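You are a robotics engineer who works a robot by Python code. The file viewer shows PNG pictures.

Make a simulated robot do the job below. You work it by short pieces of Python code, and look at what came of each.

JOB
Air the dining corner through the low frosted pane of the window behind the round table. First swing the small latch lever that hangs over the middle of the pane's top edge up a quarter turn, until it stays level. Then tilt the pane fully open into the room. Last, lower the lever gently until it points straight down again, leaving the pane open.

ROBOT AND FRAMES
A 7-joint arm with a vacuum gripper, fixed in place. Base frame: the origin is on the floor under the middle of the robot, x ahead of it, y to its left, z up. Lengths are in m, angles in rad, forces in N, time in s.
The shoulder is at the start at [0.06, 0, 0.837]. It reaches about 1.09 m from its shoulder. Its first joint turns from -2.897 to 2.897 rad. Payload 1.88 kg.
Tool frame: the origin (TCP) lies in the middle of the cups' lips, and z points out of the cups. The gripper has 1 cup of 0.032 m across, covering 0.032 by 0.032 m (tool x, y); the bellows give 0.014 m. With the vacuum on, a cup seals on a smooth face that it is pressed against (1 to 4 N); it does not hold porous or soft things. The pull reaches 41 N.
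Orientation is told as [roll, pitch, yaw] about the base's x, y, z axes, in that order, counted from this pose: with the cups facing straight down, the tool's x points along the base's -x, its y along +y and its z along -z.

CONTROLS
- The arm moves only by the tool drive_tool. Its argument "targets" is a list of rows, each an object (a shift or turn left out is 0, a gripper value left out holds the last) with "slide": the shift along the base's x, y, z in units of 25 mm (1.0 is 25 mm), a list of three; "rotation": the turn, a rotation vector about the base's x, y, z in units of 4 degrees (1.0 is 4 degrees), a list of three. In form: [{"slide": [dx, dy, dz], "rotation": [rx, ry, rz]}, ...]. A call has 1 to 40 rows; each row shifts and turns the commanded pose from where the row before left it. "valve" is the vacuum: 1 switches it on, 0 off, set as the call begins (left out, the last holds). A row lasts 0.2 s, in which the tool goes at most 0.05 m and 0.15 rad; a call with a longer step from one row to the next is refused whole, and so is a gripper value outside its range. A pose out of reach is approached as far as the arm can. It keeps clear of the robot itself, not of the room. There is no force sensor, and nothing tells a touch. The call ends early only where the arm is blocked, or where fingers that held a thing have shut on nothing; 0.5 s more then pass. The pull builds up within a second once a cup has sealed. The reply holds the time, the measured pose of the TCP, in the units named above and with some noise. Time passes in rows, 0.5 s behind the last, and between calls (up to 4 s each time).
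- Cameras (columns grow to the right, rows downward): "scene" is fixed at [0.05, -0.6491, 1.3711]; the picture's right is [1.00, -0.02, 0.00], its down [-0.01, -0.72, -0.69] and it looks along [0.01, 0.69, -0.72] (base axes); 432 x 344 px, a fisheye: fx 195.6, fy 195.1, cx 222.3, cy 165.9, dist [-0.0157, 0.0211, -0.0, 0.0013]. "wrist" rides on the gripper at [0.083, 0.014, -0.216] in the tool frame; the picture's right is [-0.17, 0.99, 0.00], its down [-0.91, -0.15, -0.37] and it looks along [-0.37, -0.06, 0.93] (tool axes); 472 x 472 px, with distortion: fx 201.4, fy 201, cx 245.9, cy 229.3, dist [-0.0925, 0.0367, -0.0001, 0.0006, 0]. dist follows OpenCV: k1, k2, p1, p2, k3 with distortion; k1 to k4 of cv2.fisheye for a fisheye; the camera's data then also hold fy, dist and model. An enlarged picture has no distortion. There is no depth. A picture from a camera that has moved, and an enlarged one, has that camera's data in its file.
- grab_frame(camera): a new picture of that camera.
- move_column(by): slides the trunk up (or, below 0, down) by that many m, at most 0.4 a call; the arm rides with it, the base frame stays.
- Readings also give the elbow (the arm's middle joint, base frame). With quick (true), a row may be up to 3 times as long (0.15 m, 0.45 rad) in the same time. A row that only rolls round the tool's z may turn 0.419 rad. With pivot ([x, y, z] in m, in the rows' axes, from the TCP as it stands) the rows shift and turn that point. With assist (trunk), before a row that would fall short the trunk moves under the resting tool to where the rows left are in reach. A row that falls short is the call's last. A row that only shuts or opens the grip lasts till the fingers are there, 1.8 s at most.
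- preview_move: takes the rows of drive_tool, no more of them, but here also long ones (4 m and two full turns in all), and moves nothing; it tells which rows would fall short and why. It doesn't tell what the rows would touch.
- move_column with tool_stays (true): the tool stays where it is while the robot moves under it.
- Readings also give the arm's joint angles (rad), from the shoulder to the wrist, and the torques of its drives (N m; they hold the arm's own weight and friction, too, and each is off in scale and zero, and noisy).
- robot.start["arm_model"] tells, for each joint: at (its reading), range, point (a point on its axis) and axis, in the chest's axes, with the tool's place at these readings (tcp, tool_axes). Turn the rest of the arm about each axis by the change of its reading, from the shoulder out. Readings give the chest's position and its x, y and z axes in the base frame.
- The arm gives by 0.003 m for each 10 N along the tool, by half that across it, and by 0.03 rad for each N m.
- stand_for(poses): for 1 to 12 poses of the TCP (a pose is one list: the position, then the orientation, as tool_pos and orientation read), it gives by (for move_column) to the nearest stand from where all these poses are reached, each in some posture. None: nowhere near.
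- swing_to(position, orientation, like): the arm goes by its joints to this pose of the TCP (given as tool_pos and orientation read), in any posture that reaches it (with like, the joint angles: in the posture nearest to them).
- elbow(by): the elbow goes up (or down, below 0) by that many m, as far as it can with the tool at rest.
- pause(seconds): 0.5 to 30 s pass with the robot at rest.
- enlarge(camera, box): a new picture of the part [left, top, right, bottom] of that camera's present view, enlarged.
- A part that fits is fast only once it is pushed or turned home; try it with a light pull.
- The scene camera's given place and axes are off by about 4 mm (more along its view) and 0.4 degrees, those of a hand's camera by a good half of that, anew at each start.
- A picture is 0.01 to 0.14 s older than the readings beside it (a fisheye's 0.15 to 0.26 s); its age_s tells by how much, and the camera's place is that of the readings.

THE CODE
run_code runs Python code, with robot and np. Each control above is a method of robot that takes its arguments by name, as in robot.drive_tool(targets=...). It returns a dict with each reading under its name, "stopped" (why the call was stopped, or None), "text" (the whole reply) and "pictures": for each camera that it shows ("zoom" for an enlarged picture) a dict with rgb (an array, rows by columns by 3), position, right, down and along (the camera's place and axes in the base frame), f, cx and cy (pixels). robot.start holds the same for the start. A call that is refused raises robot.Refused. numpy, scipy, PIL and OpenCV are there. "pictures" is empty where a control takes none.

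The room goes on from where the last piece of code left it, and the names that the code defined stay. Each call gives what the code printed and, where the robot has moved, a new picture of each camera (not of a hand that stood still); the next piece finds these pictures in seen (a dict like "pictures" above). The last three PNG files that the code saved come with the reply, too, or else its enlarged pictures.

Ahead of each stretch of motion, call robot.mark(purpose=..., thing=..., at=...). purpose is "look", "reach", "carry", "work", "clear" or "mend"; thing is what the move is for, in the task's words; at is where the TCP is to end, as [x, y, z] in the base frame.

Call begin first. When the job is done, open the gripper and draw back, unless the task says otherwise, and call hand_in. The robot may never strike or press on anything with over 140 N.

Request:
begin()

```text
The code runs in /workdir/runs/start0.
time: 0.0
tool_pos: [0.4272, 0.0827, 1.1302]
orientation: [0.001, 0.0, 0.001]
joint angles: [-0.22, 0.075, -0.096, 1.134, -1.189, 2.745, -0.97]
joint torques: [-0.03, -14.78, -7.61, -10.94, 0.04, 0.03, 0.02]
elbow: [0.112, 0.0132, 1.233]
trunk travel left (down, up): [-0.28, 0.31]
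chest position: [-0.0001, 0.0015, 0.8369]
chest axes: [[1.0, 0.0004, -0.0002], [-0.0004, 1.0, -0.0005], [0.0002, 0.0005, 1.0]]
at 0 s; pictures: scene, wrist
```

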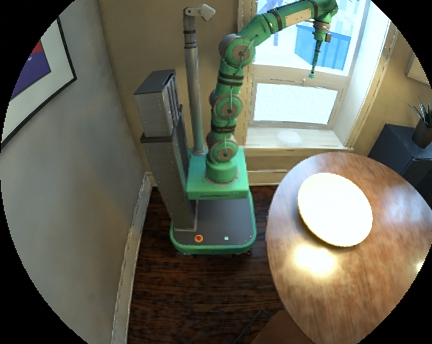

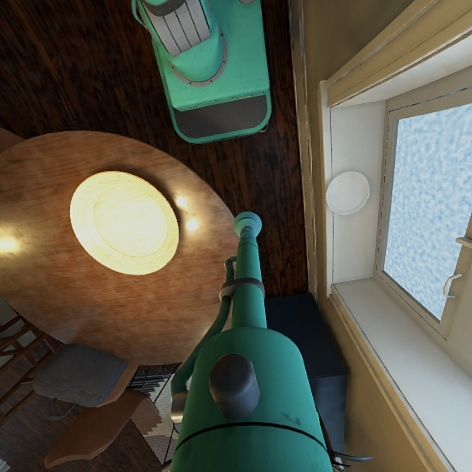

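```python
import json
from PIL import Image
s=robot.start
for k,v in s.items():
    if k!='pictures': print(k,v)
for c,p in s['pictures'].items():
    print(c,{k:v for k,v in p.items() if k!='rgb'})
z1=robot.enlarge(camera='scene',box=[230,40,370,170])
z2=robot.enlarge(camera='wrist',box=[320,80,472,350])
z3=robot.enlarge(camera='scene',box=[275,55,335,105])
for z in (z1,z2,z3):
    print(z['text']); print({k:v for k,v in z['pictures']['zoom'].items() if k!='rgb'})
```

```text
stopped None
text time: 0.0
tool_pos: [0.4272, 0.0827, 1.1302]
orientation: [0.001, 0.0, 0.001]
joint angles: [-0.22, 0.075, -0.096, 1.134, -1.189, 2.745, -0.97]
joint torques: [-0.03, -14.78, -7.61, -10.94, 0.04, 0.03, 0.02]
elbow: [0.112, 0.0132, 1.233]
trunk travel left (down, up): [-0.28, 0.31]
chest position: [-0.0001, 0.0015, 0.8369]
chest axes: [[1.0, 0.0004, -0.0002], [-0.0004, 1.0, -0.0005], [0.0002, 0.0005, 1.0]]
time 0.0
tool_pos [0.4272, 0.0827, 1.1302]
orientation [0.001, 0.0, 0.001]
joint angles [-0.22, 0.075, -0.096, 1.134, -1.189, 2.745, -0.97]
joint torques [-0.03, -14.78, -7.61, -10.94, 0.04, 0.03, 0.02]
elbow [0.112, 0.0132, 1.233]
trunk travel left (down, up) [-0.28, 0.31]
chest position [-0.0001, 0.0015, 0.8369]
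chest axes [[1.0, 0.0004, -0.0002], [-0.0004, 1.0, -0.0005], [0.0002, 0.0005, 1.0]]
arm_model {'at': [-0.21921, 0.07453, -0.09617, 1.13499, -1.18857, 2.74488, -0.96953], 'range': [[-2.86234, 2.86234], [-1.46608, 2.05949], [-0.45379, 1.65806], [0.03491, 2.56563], [-2.86234, 2.86234], [-2.86234, 2.86234], [-3.00197, 3.00197]], 'point': [[0.0599, -0.0003, -0.1724], [0.0599, -0.0004, 0.0006], [0.0743, 0.0027, 0.1983], [0.1086, 0.0103, 0.3974], [0.1988, 0.0303, 0.4869], [0.4265, 0.081, 0.6019], [0.4265, 0.0811, 0.5319]], 'axis': [[0.0002, 0.0005, -1.0], [-0.2174, 0.9761, 0.0004], [-0.2174, 0.9761, 0.0004], [-0.2174, 0.9761, 0.0004], [0.8757, 0.1949, 0.4418], [0.7142, 0.4903, -0.4996], [0.0003, 0.0007, -1.0]], 'slides': [False, False, False, False, False, False, False], 'tcp': [0.4266, 0.0812, 0.2958], 'tool_axes': [[-1.0, -0.0002, -0.0003], [-0.0002, 1.0, 0.0007], [0.0003, 0.0007, -1.0]]}
scene {'position': array([ 0.05  , -0.6491,  1.3711]), 'right': array([ 0.9998, -0.0185,  0.    ]), 'down': array([-0.0134, -0.7219, -0.6919]), 'along': array([ 0.0128,  0.6918, -0.722 ]), 'f': 195.6, 'cx': 222.3, 'cy': 165.9, 'fy': 195.1, 'dist': array([-0.0157,  0.0211, -0.    ,  0.0013]), 'model': 'fisheye', 'age_s': 0.212}
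wrist {'position': array([0.3438, 0.0983, 1.347 ]), 'right': array([0.1639, 0.9865, 0.    ]), 'down': array([ 0.9147, -0.152 ,  0.3746]), 'along': array([ 0.3696, -0.0614, -0.9272]), 'f': 201.4, 'cx': 245.9, 'cy': 229.3, 'fy': 201.0, 'dist': array([-0.0925,  0.0367, -0.0001,  0.0006,  0.    ]), 'model': 'radial', 'age_s': 0.047}
1.99 times; it has an f, cx and cy of its own
{'position': array([ 0.05  , -0.6491,  1.3711]), 'right': array([ 0.9998, -0.0185,  0.    ]), 'down': array([-0.0134, -0.7219, -0.6919]), 'along': array([ 0.0128,  0.6918, -0.722 ]), 'f': 388.5, 'cx': -15.4, 'cy': 401.9, 'age_s': 0.212}
1.65 times; it has an f, cx and cy of its own
{'position': array([0.3438, 0.0983, 1.347 ]), 'right': array([0.1639, 0.9865, 0.    ]), 'down': array([ 0.9147, -0.152 ,  0.3746]), 'along': array([ 0.3696, -0.0614, -0.9272]), 'f': 331.6, 'cx': 42.0, 'cy': 261.0, 'age_s': 0.047}
4.78 times; it has an f, cx and cy of its own
{'position': array([ 0.05  , -0.6491,  1.3711]), 'right': array([ 0.9998, -0.0185,  0.    ]), 'down': array([-0.0134, -0.7219, -0.6919]), 'along': array([ 0.0128,  0.6918, -0.722 ]), 'f': 935.9, 'cx': -268.2, 'cy': 716.1, 'age_s': 0.212}
at 0 s; pictures: 002_zoom.png, 003_zoom.png, 004_zoom.png
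```

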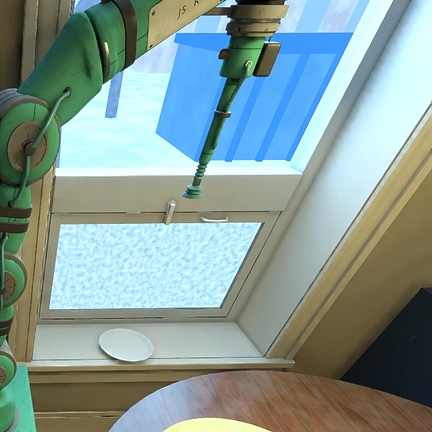

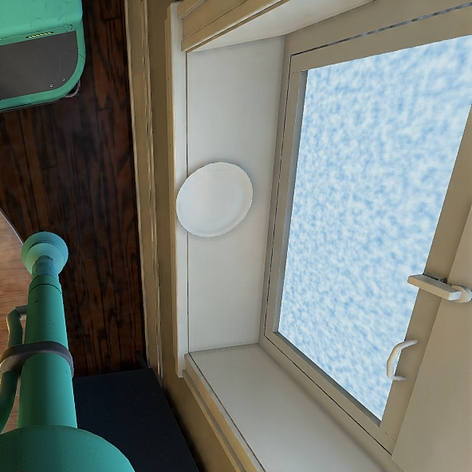

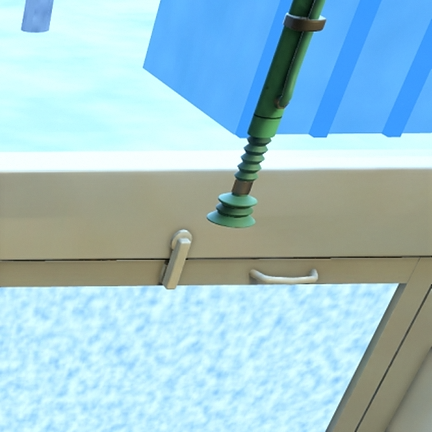

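```python
import cv2
def save(z,name,scale=2):
    p=z['pictures']['zoom'] if 'pictures' in z else z
    im=Image.fromarray(p['rgb']); im=im.resize((im.width*scale,im.height*scale),Image.LANCZOS); im.save(name)
    print(name,{k:v for k,v in p.items() if k!='rgb'})
    return p
sL=save(robot.enlarge(camera='scene',box=[292,68,324,94]),'sL.png')
wL=save(robot.enlarge(camera='wrist',box=[412,225,472,305]),'wL.png')
sP=save(robot.enlarge(camera='scene',box=[245,65,350,150]),'sP.png')
wP=z2['pictures']['zoom']
```

```text
sL.png {'position': array([ 0.05  , -0.6491,  1.3711]), 'right': array([ 0.9998, -0.0185,  0.    ]), 'down': array([-0.0134, -0.7219, -0.6919]), 'along': array([ 0.0128,  0.6918, -0.722 ]), 'f': 1611.6, 'cx': -612.9, 'cy': 1037.7, 'age_s': 0.212}
wL.png {'position': array([0.3438, 0.0983, 1.347 ]), 'right': array([0.1639, 0.9865, 0.    ]), 'down': array([ 0.9147, -0.152 ,  0.3746]), 'along': array([ 0.3696, -0.0614, -0.9272]), 'f': 1119.2, 'cx': -913.2, 'cy': 24.9, 'age_s': 0.047}
sP.png {'position': array([ 0.05  , -0.6491,  1.3711]), 'right': array([ 0.9998, -0.0185,  0.    ]), 'down': array([-0.0134, -0.7219, -0.6919]), 'along': array([ 0.0128,  0.6918, -0.722 ]), 'f': 579.6, 'cx': -68.0, 'cy': 437.5, 'age_s': 0.212}
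at 0 s; pictures: sL.png, wL.png, sP.png
```

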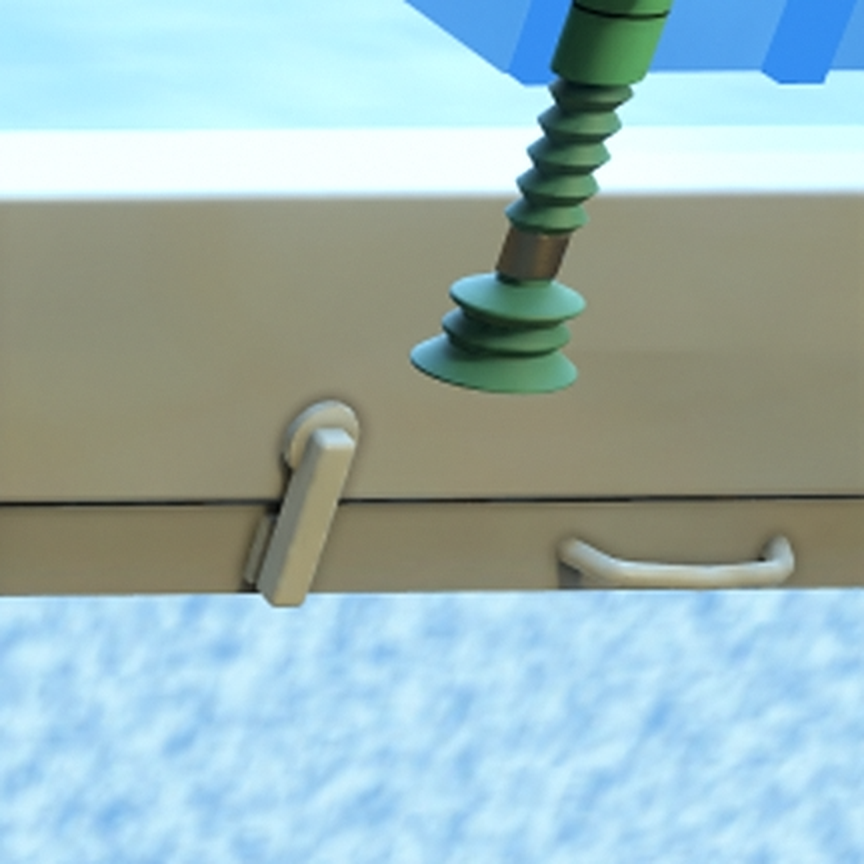

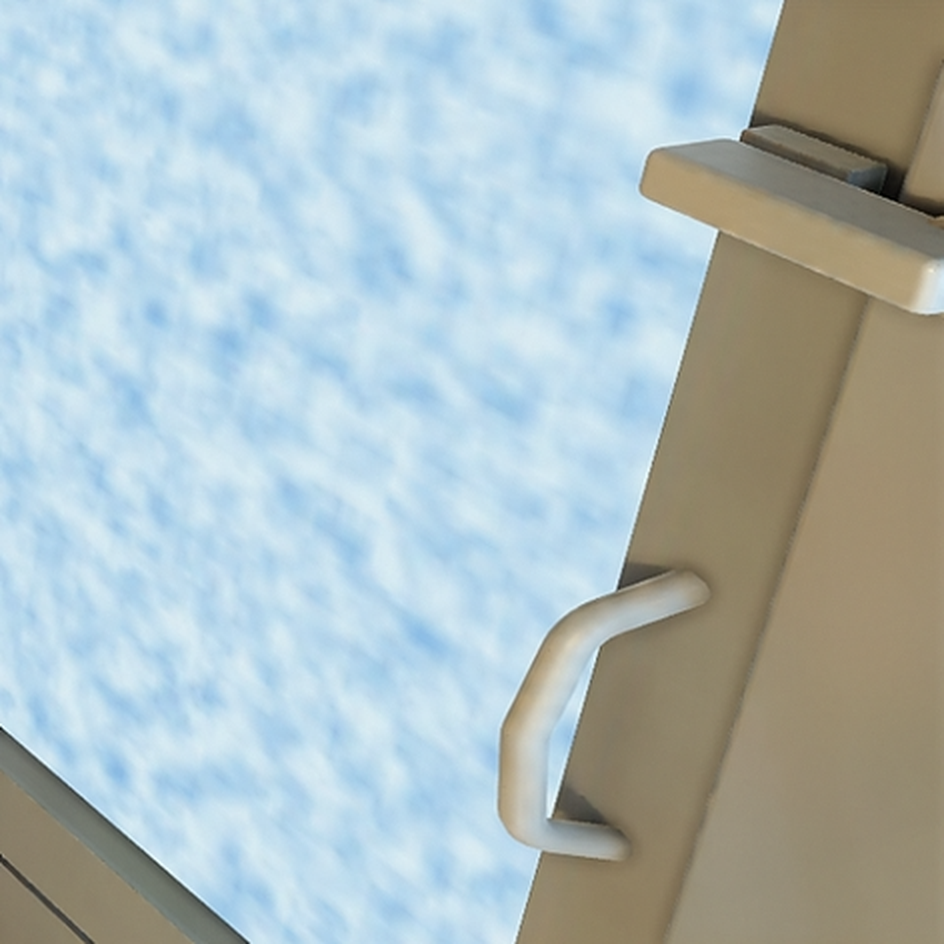

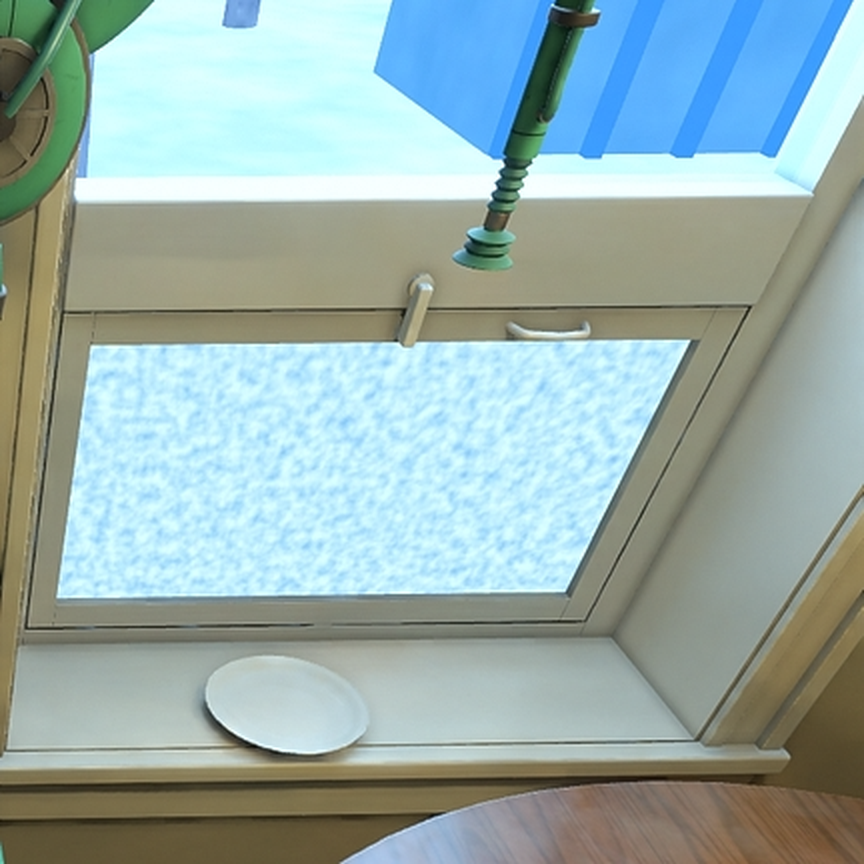

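```python
wP=save(z2,'wP.png')
wQ=save(robot.enlarge(camera='wrist',box=[445,222,472,262]),'wQ.png')
def ray(p,u,v,scale=2):
    # pixel in saved upscaled image
    u=(u+0.5)/scale-0.5; v=(v+0.5)/scale-0.5
    d=p['along']+p['right']*(u-p['cx'])/p['f']+p['down']*(v-p['cy'])/p['f']
    return np.array(p['position']),d/np.linalg.norm(d)
def tri(*rays):
    A=np.zeros((3,3));b=np.zeros(3)
    for o,d in rays:
        M=np.eye(3)-np.outer(d,d);A+=M;b+=M@o
    x=np.linalg.solve(A,b)
    return x.round(4),[round(float(np.linalg.norm(np.cross(x-o,d))),4) for o,d in rays]
def onplane(r,ax,val):
    o,d=r; return (o+d*(val-o[ax])/d[ax]).round(4)
print('handle L foot',tri(ray(sL,572,551),ray(wL,692,590)))
print('handle R foot',tri(ray(sL,778,549),ray(wL,615,845)))
print('lever tip front L',tri(ray(sL,272,604),ray(wL,651,152)))
print('lever tip front R',tri(ray(sL,302,604),ray(wL,640,190)))
print('lever top front L',tri(ray(sL,322,448),ray(wL,930,262)))
print('lever top front R',tri(ray(sL,353,448),ray(wL,915,310)))
```

```text
wP.png {'position': array([0.3438, 0.0983, 1.347 ]), 'right': array([0.1639, 0.9865, 0.    ]), 'down': array([ 0.9147, -0.152 ,  0.3746]), 'along': array([ 0.3696, -0.0614, -0.9272]), 'f': 331.6, 'cx': 42.0, 'cy': 261.0, 'age_s': 0.047}
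wQ.png {'position': array([0.3438, 0.0983, 1.347 ]), 'right': array([0.1639, 0.9865, 0.    ]), 'down': array([ 0.9147, -0.152 ,  0.3746]), 'along': array([ 0.3696, -0.0614, -0.9272]), 'f': 2235.9, 'cx': -2262.2, 'cy': 86.1, 'age_s': 0.047}
handle L foot (array([0.8071, 0.6993, 0.8502]), [0.0028, 0.0028])
handle R foot (array([0.8932, 0.7   , 0.85  ]), [0.0022, 0.0022])
lever tip front L (array([0.6729, 0.6618, 0.8455]), [0.0025, 0.0025])
lever tip front R (array([0.6843, 0.6618, 0.8453]), [0.0032, 0.0032])
lever top front L (array([0.6734, 0.6639, 0.9039]), [0.0025, 0.0025])
lever top front R (array([0.686 , 0.6648, 0.9035]), [0.0025, 0.0025])
at 0 s; pictures: wP.png, wQ.png
```

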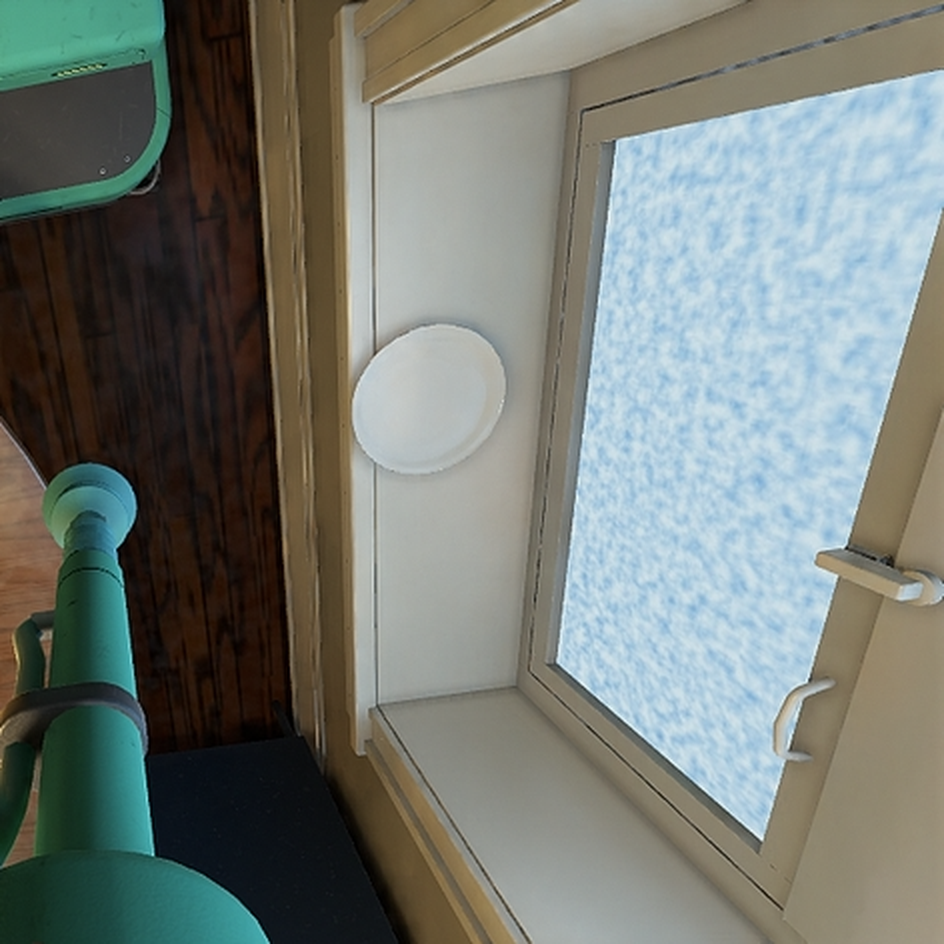

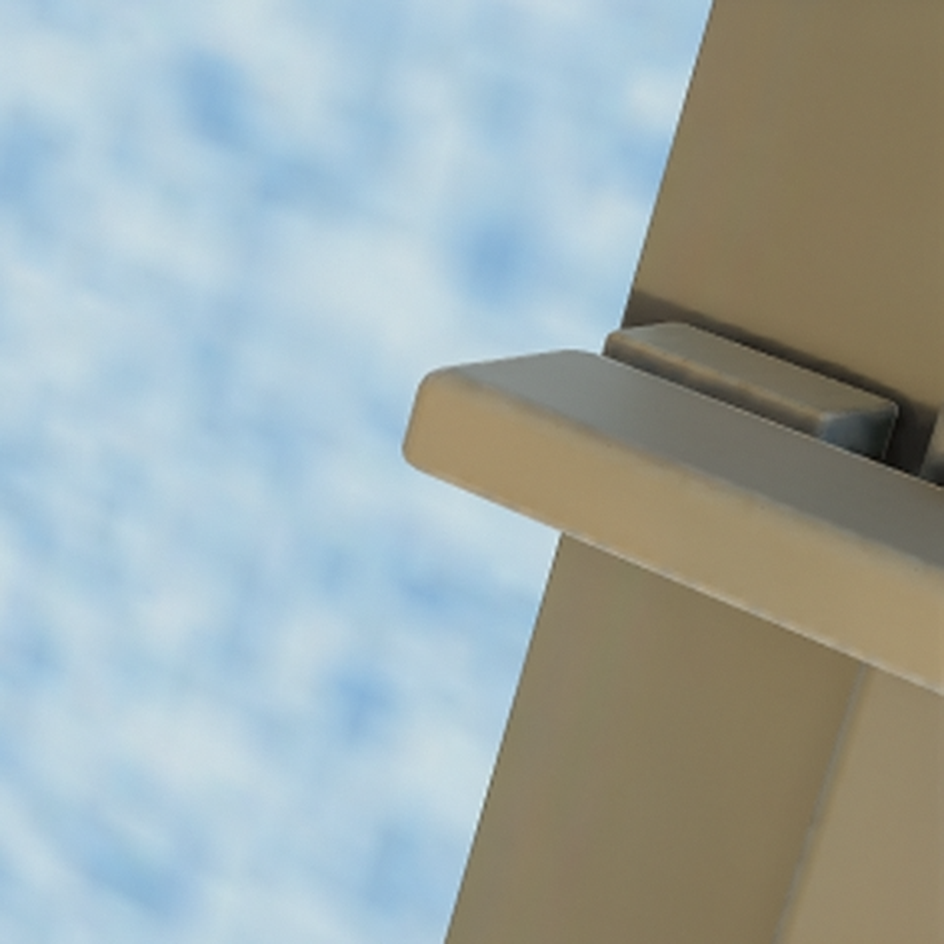

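```python
pts={
'pane BL':((27,628),(581,111)),
'pane BR':((584,621),(529,671)),
'pane TR':((749,306),(783,908)),
'inner frame BL':((56,601),(602,142)),
'inner frame BR':((570,596),(544,661)),
'inner frame TR':((699,339),(759,852)),
'glass BL':((58,597),(615,141)),
'glass BR':((566,592),(556,663)),
'sill back R':((613,637),(517,686)),
'sill back L':((20,645),(569,71)),
'sill front R':((697,740),(377,706)),
'sill front L':((6,750),(373,104)),
'plate c':((287,705),(429,399)),
}
for k,(a,b) in pts.items(): print(k,tri(ray(sP,*a),ray(wP,*b)))
print('boss',tri(ray(sL,322,437),ray(wP,925,587)))
print('cup in scene', onplane(ray(sL,494,364),2,1.1302))
sT=save(robot.enlarge(camera='scene',box=[230,120,432,344]),'sT.png')
sA=save(robot.enlarge(camera='scene',box=[170,0,360,150]),'sA.png')
wT=save(robot.enlarge(camera='wrist',box=[0,60,340,400]),'wT.png')
```

```text
pane BL (array([0.2911, 0.6799, 0.4687]), [0.0047, 0.0047])
pane BR (array([1.0681, 0.6955, 0.4569]), [0.0017, 0.0017])
pane TR (array([1.0663, 0.6947, 0.8723]), [0.0023, 0.0023])
inner frame BL (array([0.3267, 0.6793, 0.5103]), [0.0033, 0.0033])
inner frame BR (array([1.0194, 0.6847, 0.5035]), [0.0049, 0.0049])
inner frame TR (array([1.0299, 0.6965, 0.8361]), [0.002, 0.002])
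glass BL (array([0.3298, 0.6936, 0.5083]), [0.0053, 0.0053])
glass BR (array([1.0313, 0.7096, 0.4942]), [0.003, 0.003])
sill back R (array([1.1212, 0.6979, 0.4277]), [0.0036, 0.0036])
sill back L (array([0.2638, 0.6485, 0.4738]), [0.0209, 0.0209])
sill front R (array([1.118 , 0.4661, 0.4332]), [0.0024, 0.0024])
sill front L (array([0.242 , 0.457 , 0.4414]), [0.0046, 0.0046])
plate c (array([0.606 , 0.5269, 0.4507]), [0.0069, 0.0069])
boss (array([0.6823, 0.6879, 0.8995]), [0.0035, 0.0035])
cup in scene [0.4259 0.0748 1.1302]
sT.png {'position': array([ 0.05  , -0.6491,  1.3711]), 'right': array([ 0.9998, -0.0185,  0.    ]), 'down': array([-0.0134, -0.7219, -0.6919]), 'along': array([ 0.0128,  0.6918, -0.722 ]), 'f': 169.5, 'cx': 68.3, 'cy': 68.3, 'age_s': 0.212}
sA.png {'position': array([ 0.05  , -0.6491,  1.3711]), 'right': array([ 0.9998, -0.0185,  0.    ]), 'down': array([-0.0134, -0.7219, -0.6919]), 'along': array([ 0.0128,  0.6918, -0.722 ]), 'f': 271.8, 'cx': 100.4, 'cy': 427.3, 'age_s': 0.212}
wT.png {'position': array([0.3438, 0.0983, 1.347 ]), 'right': array([0.1639, 0.9865, 0.    ]), 'down': array([ 0.9147, -0.152 ,  0.3746]), 'along': array([ 0.3696, -0.0614, -0.9272]), 'f': 263.4, 'cx': 340.8, 'cy': 234.8, 'age_s': 0.047}
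at 0 s; pictures: sT.png, sA.png, wT.png
```

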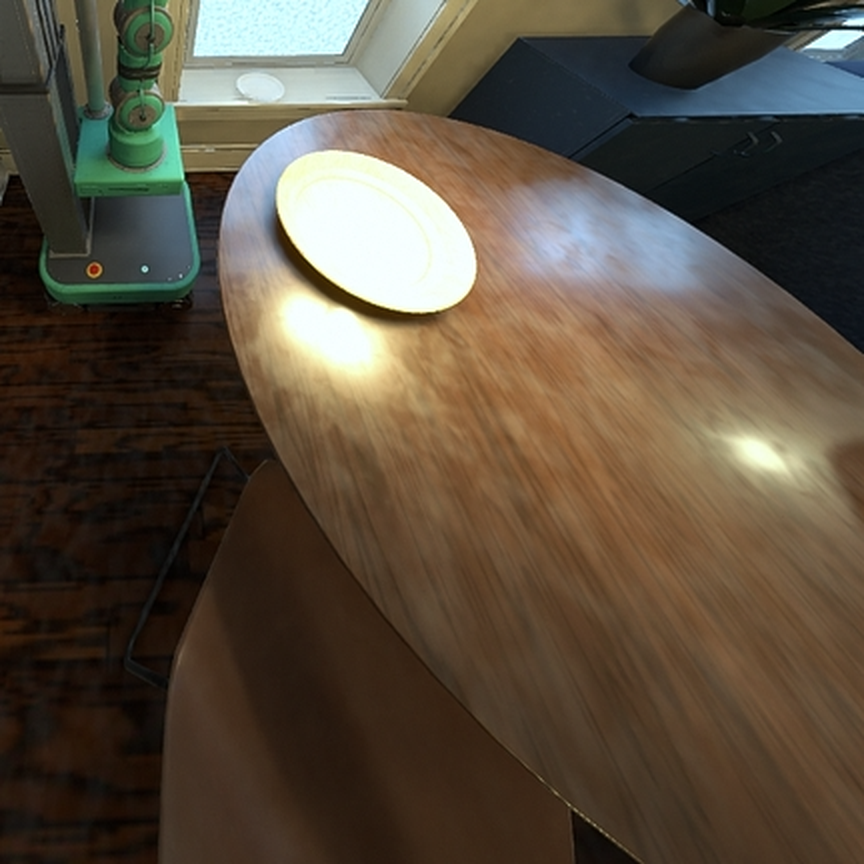

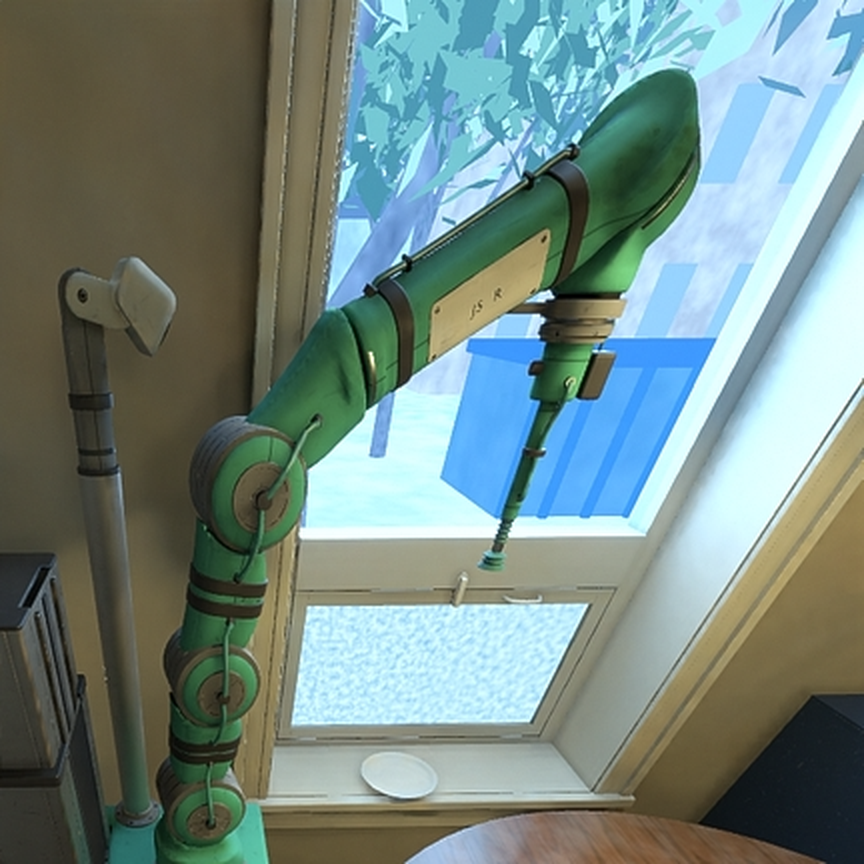

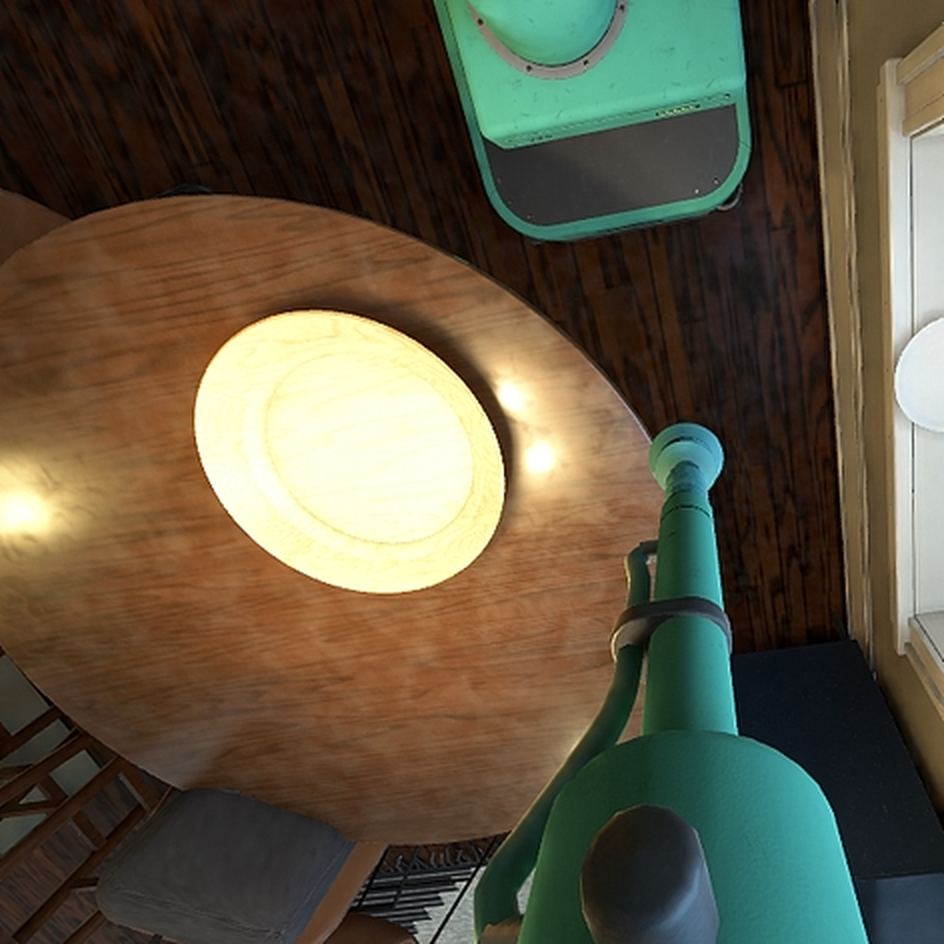

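```python
from scipy.optimize import least_squares
from scipy.spatial.transform import Rotation as R
es=[(218,250),(228,190),(262,143),(310,118),(360,110),(450,119),(570,160),(700,222),(228,330),(275,455),(400,615),(570,803)]
ew=[(75,218),(210,195),(330,207),(450,252),(560,333),(640,425),(180,790),(350,840),(490,838),(0,268)]
def res(p):
    r=[]
    for cam,e in ((sT,es),(wT,ew)):
        for u,v in e:
            o,d=ray(cam,u,v); x=o+d*(p[2]-o[2])/d[2]
            r.append(np.hypot(x[0]-p[0],x[1]-p[1])-p[3])
    return r
f=least_squares(res,[0.8,-0.4,0.75,0.5]); print(f.x,np.round(f.fun,3)); TAB=f.x
print('platform corner',tri(ray(sT,176,108),ray(wT,742,75)), tri(ray(sT,183,180),ray(wT,487,135)))
print('sill nose R',tri(ray(sP,789,760),ray(wP,357,754)))
print('trim',tri(ray(sP,757,748),ray(wP,366,741)))
am=robot.start['arm_model']
def fk(q,chest=np.array([0,0.0015,0.8369])):
    P=np.array(am['point']);A=np.array(am['axis']);T=np.array(am['tcp']);Rm=np.array(am['tool_axes']).T
    P=P.copy();A=A.copy()
    for i in range(7):
        r=R.from_rotvec(A[i]/np.linalg.norm(A[i])*(q[i]-am['at'][i]))
        for j in range(i+1,7):
            P[j]=P[i]+r.apply(P[j]-P[i]);A[j]=r.apply(A[j])
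        T=P[i]+r.apply(T-P[i]);Rm=r.as_matrix()@Rm
    return P+chest,A,T+chest,Rm
R0=R.from_matrix(np.diag([-1.,1,-1]))
def rows_between(p0,r0,p1,r1,n):
    dp=(np.array(p1)-p0)/n/0.025; dr=(r1*r0.inv()).as_rotvec()/n/np.radians(4)
    return [{'slide':dp.tolist(),'rotation':dr.tolist()} for _ in range(n)]
p0=np.array(s['tool_pos']);r0=R.from_euler('xyz',s['orientation'])
pv=robot.preview_move(targets=rows_between(p0,r0,[0.71,0.58,0.87],R.from_euler('xyz',[np.pi/2,0,0]),16))
print(pv)
```

```text
[ 0.70775221 -0.44973523  0.74169557  0.50504969] [-0.001 -0.    -0.003 -0.006 -0.008 -0.006 -0.002  0.029  0.     0.005
 -0.01   0.003  0.004  0.003  0.006  0.006  0.    -0.001 -0.006 -0.01
 -0.002 -0.   ]
platform corner (array([0.1815, 0.1893, 0.6398]), [0.0127, 0.0127]) (array([ 0.1802, -0.1043,  0.6355]), [0.0032, 0.0032])
sill nose R (array([1.2221, 0.4349, 0.4251]), [0.0023, 0.0023])
trim (array([1.184 , 0.4465, 0.436 ]), [0.0007, 0.0007])
{'stopped': None, 'text': 'every row is in reach', 'every row is in reach': '', 'pictures': {}}
at 0 s; pictures: scene, wrist
```

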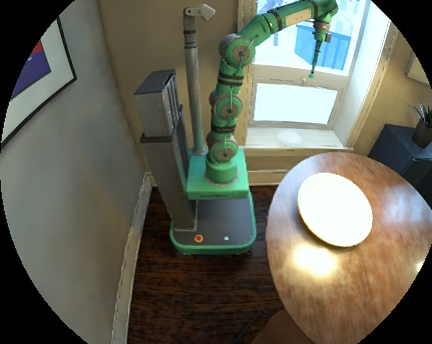

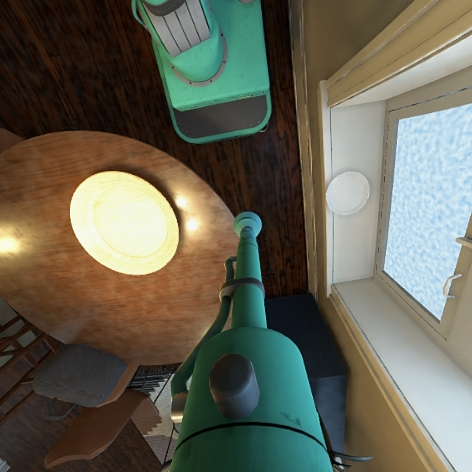

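```python
rng=np.array(am['range'])
def ik(q,p,r,chest=np.array([0,0.0015,0.8369]),it=30):
    q=np.array(q,float); Rt=(r*R0).as_matrix()
    for _ in range(it):
        P,A,T,Rm=fk(q,chest)
        e=np.r_[p-T,R.from_matrix(Rt@Rm.T).as_rotvec()]
        if np.linalg.norm(e)<1e-5:break
        J=np.vstack([np.cross(A,T-P).T,A.T])
        q=np.clip(q+J.T@np.linalg.solve(J@J.T+1e-5*np.eye(6),e),rng[:,0],rng[:,1])
    return q,np.linalg.norm(e)
def follow(q,pa,ra,pb,rb,n=12,pr=True):
    for t in np.linspace(0,1,n+1)[1:]:
        p=np.array(pa)+(np.array(pb)-pa)*t; r=R.from_rotvec((rb*ra.inv()).as_rotvec()*t)*ra
        q,e=ik(q,p,r)
        if pr or t==1:
            P,_,_,_=fk(q); print(p.round(3),q.round(2),round(e,4),'elb',P[3].round(2),'wr',P[5].round(2))
    return q
Rx=lambda d:R.from_euler('x',d,degrees=True)
q=follow(s['joint angles'],p0,r0,[0.68,0.60,0.86],Rx(90))
q=follow(q,[0.68,0.60,0.86],Rx(90),[0.74,0.675,0.88],Rx(90),3)
pp=[0.55,0.71,0.79];q=follow(q,[0.74,0.675,0.88],Rx(90),pp,Rx(90),3);rr=Rx(90)
for th in (10,20,30,40,50):
    pn=np.array([0.55,0.70,0.46])+Rx(th).apply([0,0.01,0.33]); q=follow(q,pp,rr,pn,Rx(90+th),3,False);pp=pn;rr=Rx(90+th)
```

```text
[0.448 0.126 1.108] [-0.21  0.05 -0.01  1.15 -0.83  2.48 -0.71] 0.0 elb [0.12 0.01 1.23] wr [0.45 0.09 1.41]
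[0.469 0.169 1.085] [-0.21  0.04  0.06  1.17 -0.56  2.27 -0.54] 0.0 elb [0.12 0.01 1.23] wr [0.47 0.09 1.38]
[0.49  0.212 1.063] [-0.21  0.03  0.13  1.2  -0.32  2.08 -0.43] 0.0 elb [0.13 0.02 1.23] wr [0.49 0.09 1.35]
[0.511 0.255 1.04 ] [-0.22  0.03  0.19  1.23 -0.1   1.9  -0.36] 0.0 elb [0.15 0.02 1.22] wr [0.51 0.1  1.31]
[0.533 0.298 1.018] [-0.23  0.04  0.25  1.26  0.11  1.74 -0.34] 0.0 elb [0.16 0.02 1.21] wr [0.53 0.11 1.26]
[0.554 0.341 0.995] [-0.25  0.07  0.31  1.28  0.31  1.6  -0.36] 0.0 elb [0.18 0.03 1.2 ] wr [0.55 0.12 1.21]
[0.575 0.384 0.973] [-0.27  0.12  0.36  1.28  0.51  1.48 -0.42] 0.0 elb [0.21 0.04 1.19] wr [0.57 0.14 1.16]
[0.596 0.428 0.95 ] [-0.29  0.19  0.41  1.26  0.72  1.4  -0.51] 0.0 elb [0.23 0.05 1.17] wr [0.6  0.16 1.1 ]
[0.617 0.471 0.928] [-0.32  0.28  0.46  1.21  0.91  1.35 -0.63] 0.0 elb [0.27 0.07 1.15] wr [0.62 0.19 1.04]
[0.638 0.514 0.905] [-0.36  0.4   0.49  1.13  1.1   1.34 -0.76] 0.0 elb [0.3  0.09 1.11] wr [0.64 0.22 0.98]
[0.659 0.557 0.883] [-0.4   0.55  0.51  1.01  1.26  1.37 -0.87] 0.0 elb [0.33 0.12 1.07] wr [0.66 0.25 0.92]
[0.68 0.6  0.86] [-0.44  0.74  0.49  0.86  1.4   1.41 -0.96] 0.0 elb [0.36 0.14 1.01] wr [0.68 0.29 0.86]
[0.7   0.625 0.867] [-0.46  0.86  0.4   0.74  1.39  1.36 -0.86] 0.0 elb [0.37 0.16 0.99] wr [0.7  0.32 0.87]
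[0.72  0.65  0.873] [-0.48  1.01  0.29  0.6   1.37  1.32 -0.74] 0.0 elb [0.39 0.17 0.96] wr [0.72 0.34 0.87]
[0.74  0.675 0.88 ] [-0.5   1.24  0.1   0.4   1.31  1.28 -0.55] 0.0 elb [0.4  0.19 0.91] wr [0.74 0.37 0.88]
[0.677 0.687 0.85 ] [-0.55  0.9   0.46  0.61  1.46  1.26 -0.81] 0.0 elb [0.36 0.19 0.96] wr [0.68 0.38 0.85]
[0.613 0.698 0.82 ] [-0.62  0.72  0.65  0.76  1.58  1.25 -1.  ] 0.0 elb [0.33 0.19 0.99] wr [0.61 0.39 0.82]
[0.55 0.71 0.79] [-0.69  0.59  0.78  0.88  1.71  1.24 -1.16] 0.0 elb [0.3 0.2 1. ] wr [0.55 0.4  0.79]
[0.55  0.653 0.787] [-0.62  0.57  0.92  0.88  1.71  1.54 -1.39] 0.0 elb [0.31 0.18 0.98] wr [0.55 0.35 0.73]
[0.55  0.597 0.774] [-0.56  0.62  1.03  0.82  1.63  1.85 -1.6 ] 0.0 elb [0.32 0.17 0.94] wr [0.55 0.31 0.67]
[0.55  0.544 0.751] [-0.52  0.74  1.12  0.68  1.52  2.16 -1.8 ] 0.0 elb [0.33 0.16 0.89] wr [0.55 0.28 0.6 ]
[0.55  0.496 0.719] [-0.49  0.94  1.18  0.44  1.38  2.47 -1.98] 0.0 elb [0.33 0.15 0.82] wr [0.55 0.26 0.52]
[0.55  0.454 0.68 ] [-0.48  1.24  1.15  0.11  1.27  2.74 -2.12] 0.0 elb [0.32 0.14 0.73] wr [0.55 0.26 0.45]
at 0 s; pictures: none, as the robot has not moved
```

```python
cmd={'p':np.array(s['tool_pos']),'r':R.from_euler('xyz',s['orientation'])}
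log=[]
def rows_from(poses):
    rows=[];p=cmd['p'];r=cmd['r']
    for pn,rn in poses:
        rows.append({'slide':((np.array(pn)-p)/0.025).tolist(),'rotation':((rn*r.inv()).as_rotvec()/np.radians(4)).tolist()});p=np.array(pn);r=rn
    return rows
def line(pa,ra,pb,rb,n,ease=True):
    out=[]
    for t in np.linspace(0,1,n+1)[1:]:
        if ease:t=0.3*t+0.7*t*t*(3-2*t)
        out.append((np.array(pa)+(np.array(pb)-pa)*t,R.from_rotvec((rb*ra.inv()).as_rotvec()*t)*ra))
    return out
def go(poses,**kw):
    o=robot.drive_tool(targets=rows_from(poses),**kw)
    cmd['p']=np.array(poses[-1][0],float);cmd['r']=poses[-1][1]
    print(o['text']);print('stopped',o['stopped'],'cmd',cmd['p'].round(4),cmd['r'].as_euler('xyz').round(3))
    log.append(o);return o
robot.mark(purpose='reach',thing='latch lever',at=[0.68,0.60,0.855])
o=go(line(cmd['p'],cmd['r'],[0.68,0.60,0.855],Rx(90),19),valve=0)
w1=save(robot.enlarge(camera='wrist',box=[186,140,326,280]),'w1.png')
s1=save(robot.enlarge(camera='scene',box=[288,70,328,102]),'s1.png')
```

```text
time: 5.1
tool_pos: [0.6813, 0.6, 0.8548]
orientation: [1.569, 0.0, 0.0]
joint angles: [-0.44, 0.747, 0.483, 0.855, 1.396, 1.408, -0.962]
joint torques: [-0.42, -39.18, -14.79, -12.9, 0.58, 0.65, 0.08]
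elbow: [0.3659, 0.1459, 1.0126]
joints allow a turn about the tool's z of: [4.014, -2.269]
trunk travel left (down, up): [-0.28, 0.31]
chest position: [0.0017, 0.0017, 0.8363]
chest axes: [[1.0, 0.0, -0.0009], [0.0, 1.0, -0.001], [0.0009, 0.001, 1.0]]
stopped None cmd [0.68  0.6   0.855] [1.571 0.    0.   ]
w1.png {'position': array([0.5992, 0.3864, 0.8698]), 'right': array([0.1658, 0.003 , 0.9861]), 'down': array([ 0.9139, -0.3762, -0.1525]), 'along': array([ 0.3705,  0.9265, -0.0651]), 'f': 660.4, 'cx': 201.5, 'cy': 302.2, 'age_s': 0.054}
s1.png {'position': array([ 0.05  , -0.6491,  1.3711]), 'right': array([ 0.9998, -0.0185,  0.    ]), 'down': array([-0.0134, -0.7219, -0.6919]), 'along': array([ 0.0128,  0.6918, -0.722 ]), 'f': 1433.3, 'cx': -521.2, 'cy': 903.7, 'age_s': 0.218}
at 5 s; pictures: scene, wrist, w1.png, s1.png
```

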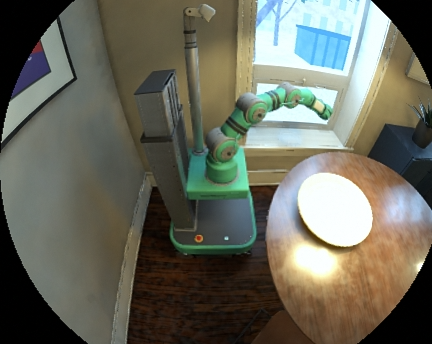

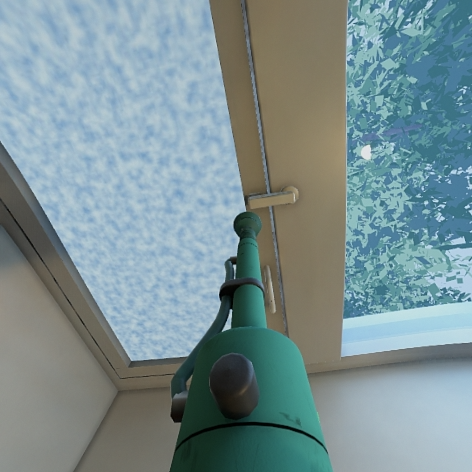

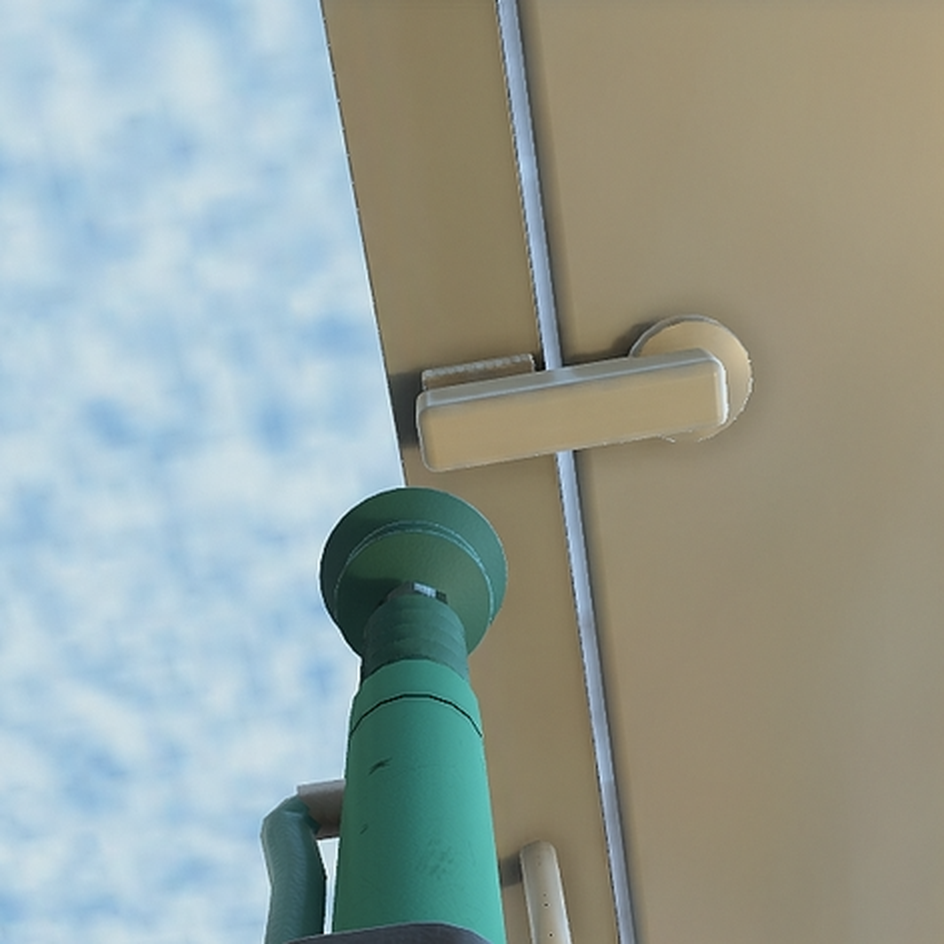

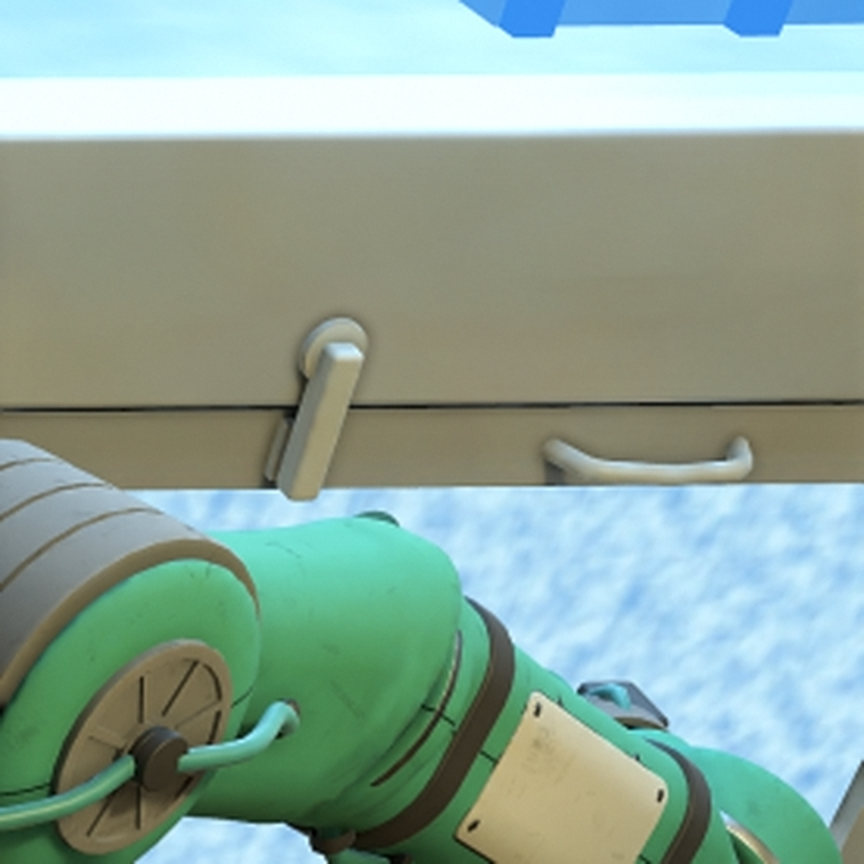

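```python
w2=save(robot.enlarge(camera='wrist',box=[238,165,308,235]),'w2.png')
w3=save(robot.enlarge(camera='wrist',box=[0,130,270,400]),'w3.png')
print('tip front L',tri(ray(w1,420,410),ray(wL,651,152)),tri(ray(w1,420,410),ray(wL,651,152),ray(sL,272,604)))
print('tip front R',tri(ray(w1,430,471),ray(wL,640,190)))
print('top front L',tri(ray(w1,716,364),ray(wL,930,262)))
print('top front R',tri(ray(w1,723,424),ray(wL,915,310)))
print('tip back L',tri(ray(w1,423,391),ray(wL,730,139)))
print('handle foot L',tri(ray(w1,537,858),ray(wL,692,590)))
print('keeper back top L',tri(ray(w1,531,354),ray(wQ,897,402)))
print('keeper back bot L',tri(ray(w1,424,370),ray(wQ,680,322)))
print('boss',tri(ray(w1,692,380),ray(wP,923,588)))
print('cup',onplane(ray(w1,414,577),1,0.600))
for y in (0.685,0.69,0.695): print(y,onplane(ray(w1,692,380),1,y))
for uv in [(498,0),(544,369),(617,940),(323,0),(405,484)]: print(uv,onplane(ray(w1,*uv),1,0.698))
```

```text
w2.png {'position': array([0.5992, 0.3864, 0.8698]), 'right': array([0.1658, 0.003 , 0.9861]), 'down': array([ 0.9139, -0.3762, -0.1525]), 'along': array([ 0.3705,  0.9265, -0.0651]), 'f': 1333.8, 'cx': 53.3, 'cy': 433.9, 'age_s': 0.054}
w3.png {'position': array([0.5992, 0.3864, 0.8698]), 'right': array([0.1658, 0.003 , 0.9861]), 'down': array([ 0.9139, -0.3762, -0.1525]), 'along': array([ 0.3705,  0.9265, -0.0651]), 'f': 332.6, 'cx': 429.5, 'cy': 171.8, 'age_s': 0.054}
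tip front L (array([0.6608, 0.6442, 0.8616]), [0.0009, 0.0009]) (array([0.6618, 0.6416, 0.8594]), [0.0027, 0.0039, 0.006])
tip front R (array([0.6725, 0.6446, 0.8612]), [0.002, 0.002])
top front L (array([0.6606, 0.6438, 0.9199]), [0.0015, 0.0015])
top front R (array([0.6724, 0.6435, 0.9202]), [0.0018, 0.0018])
tip back L (array([0.6605, 0.6614, 0.8621]), [0.0014, 0.0014])
handle foot L (array([0.7855, 0.6725, 0.8714]), [0.0017, 0.0017])
keeper back top L (array([0.6582, 0.6707, 0.886 ]), [0.0018, 0.0018])
keeper back bot L (array([0.6582, 0.6712, 0.8628]), [0.0014, 0.0014])
boss (array([0.6673, 0.6625, 0.9182]), [0.0019, 0.0019])
cup [0.6798 0.6    0.8574]
0.685 [0.6748 0.685  0.9229]
0.69 [0.6761 0.69   0.9238]
0.695 [0.6774 0.695  0.9247]
(498, 0) [0.5889 0.698  0.8911]
(544, 369) [0.6697 0.698  0.8908]
(617, 940) [0.835  0.698  0.8906]
(323, 0) [0.5827 0.698  0.8541]
(405, 484) [0.6923 0.698  0.8536]
at 5 s; pictures: w2.png, w3.png
```

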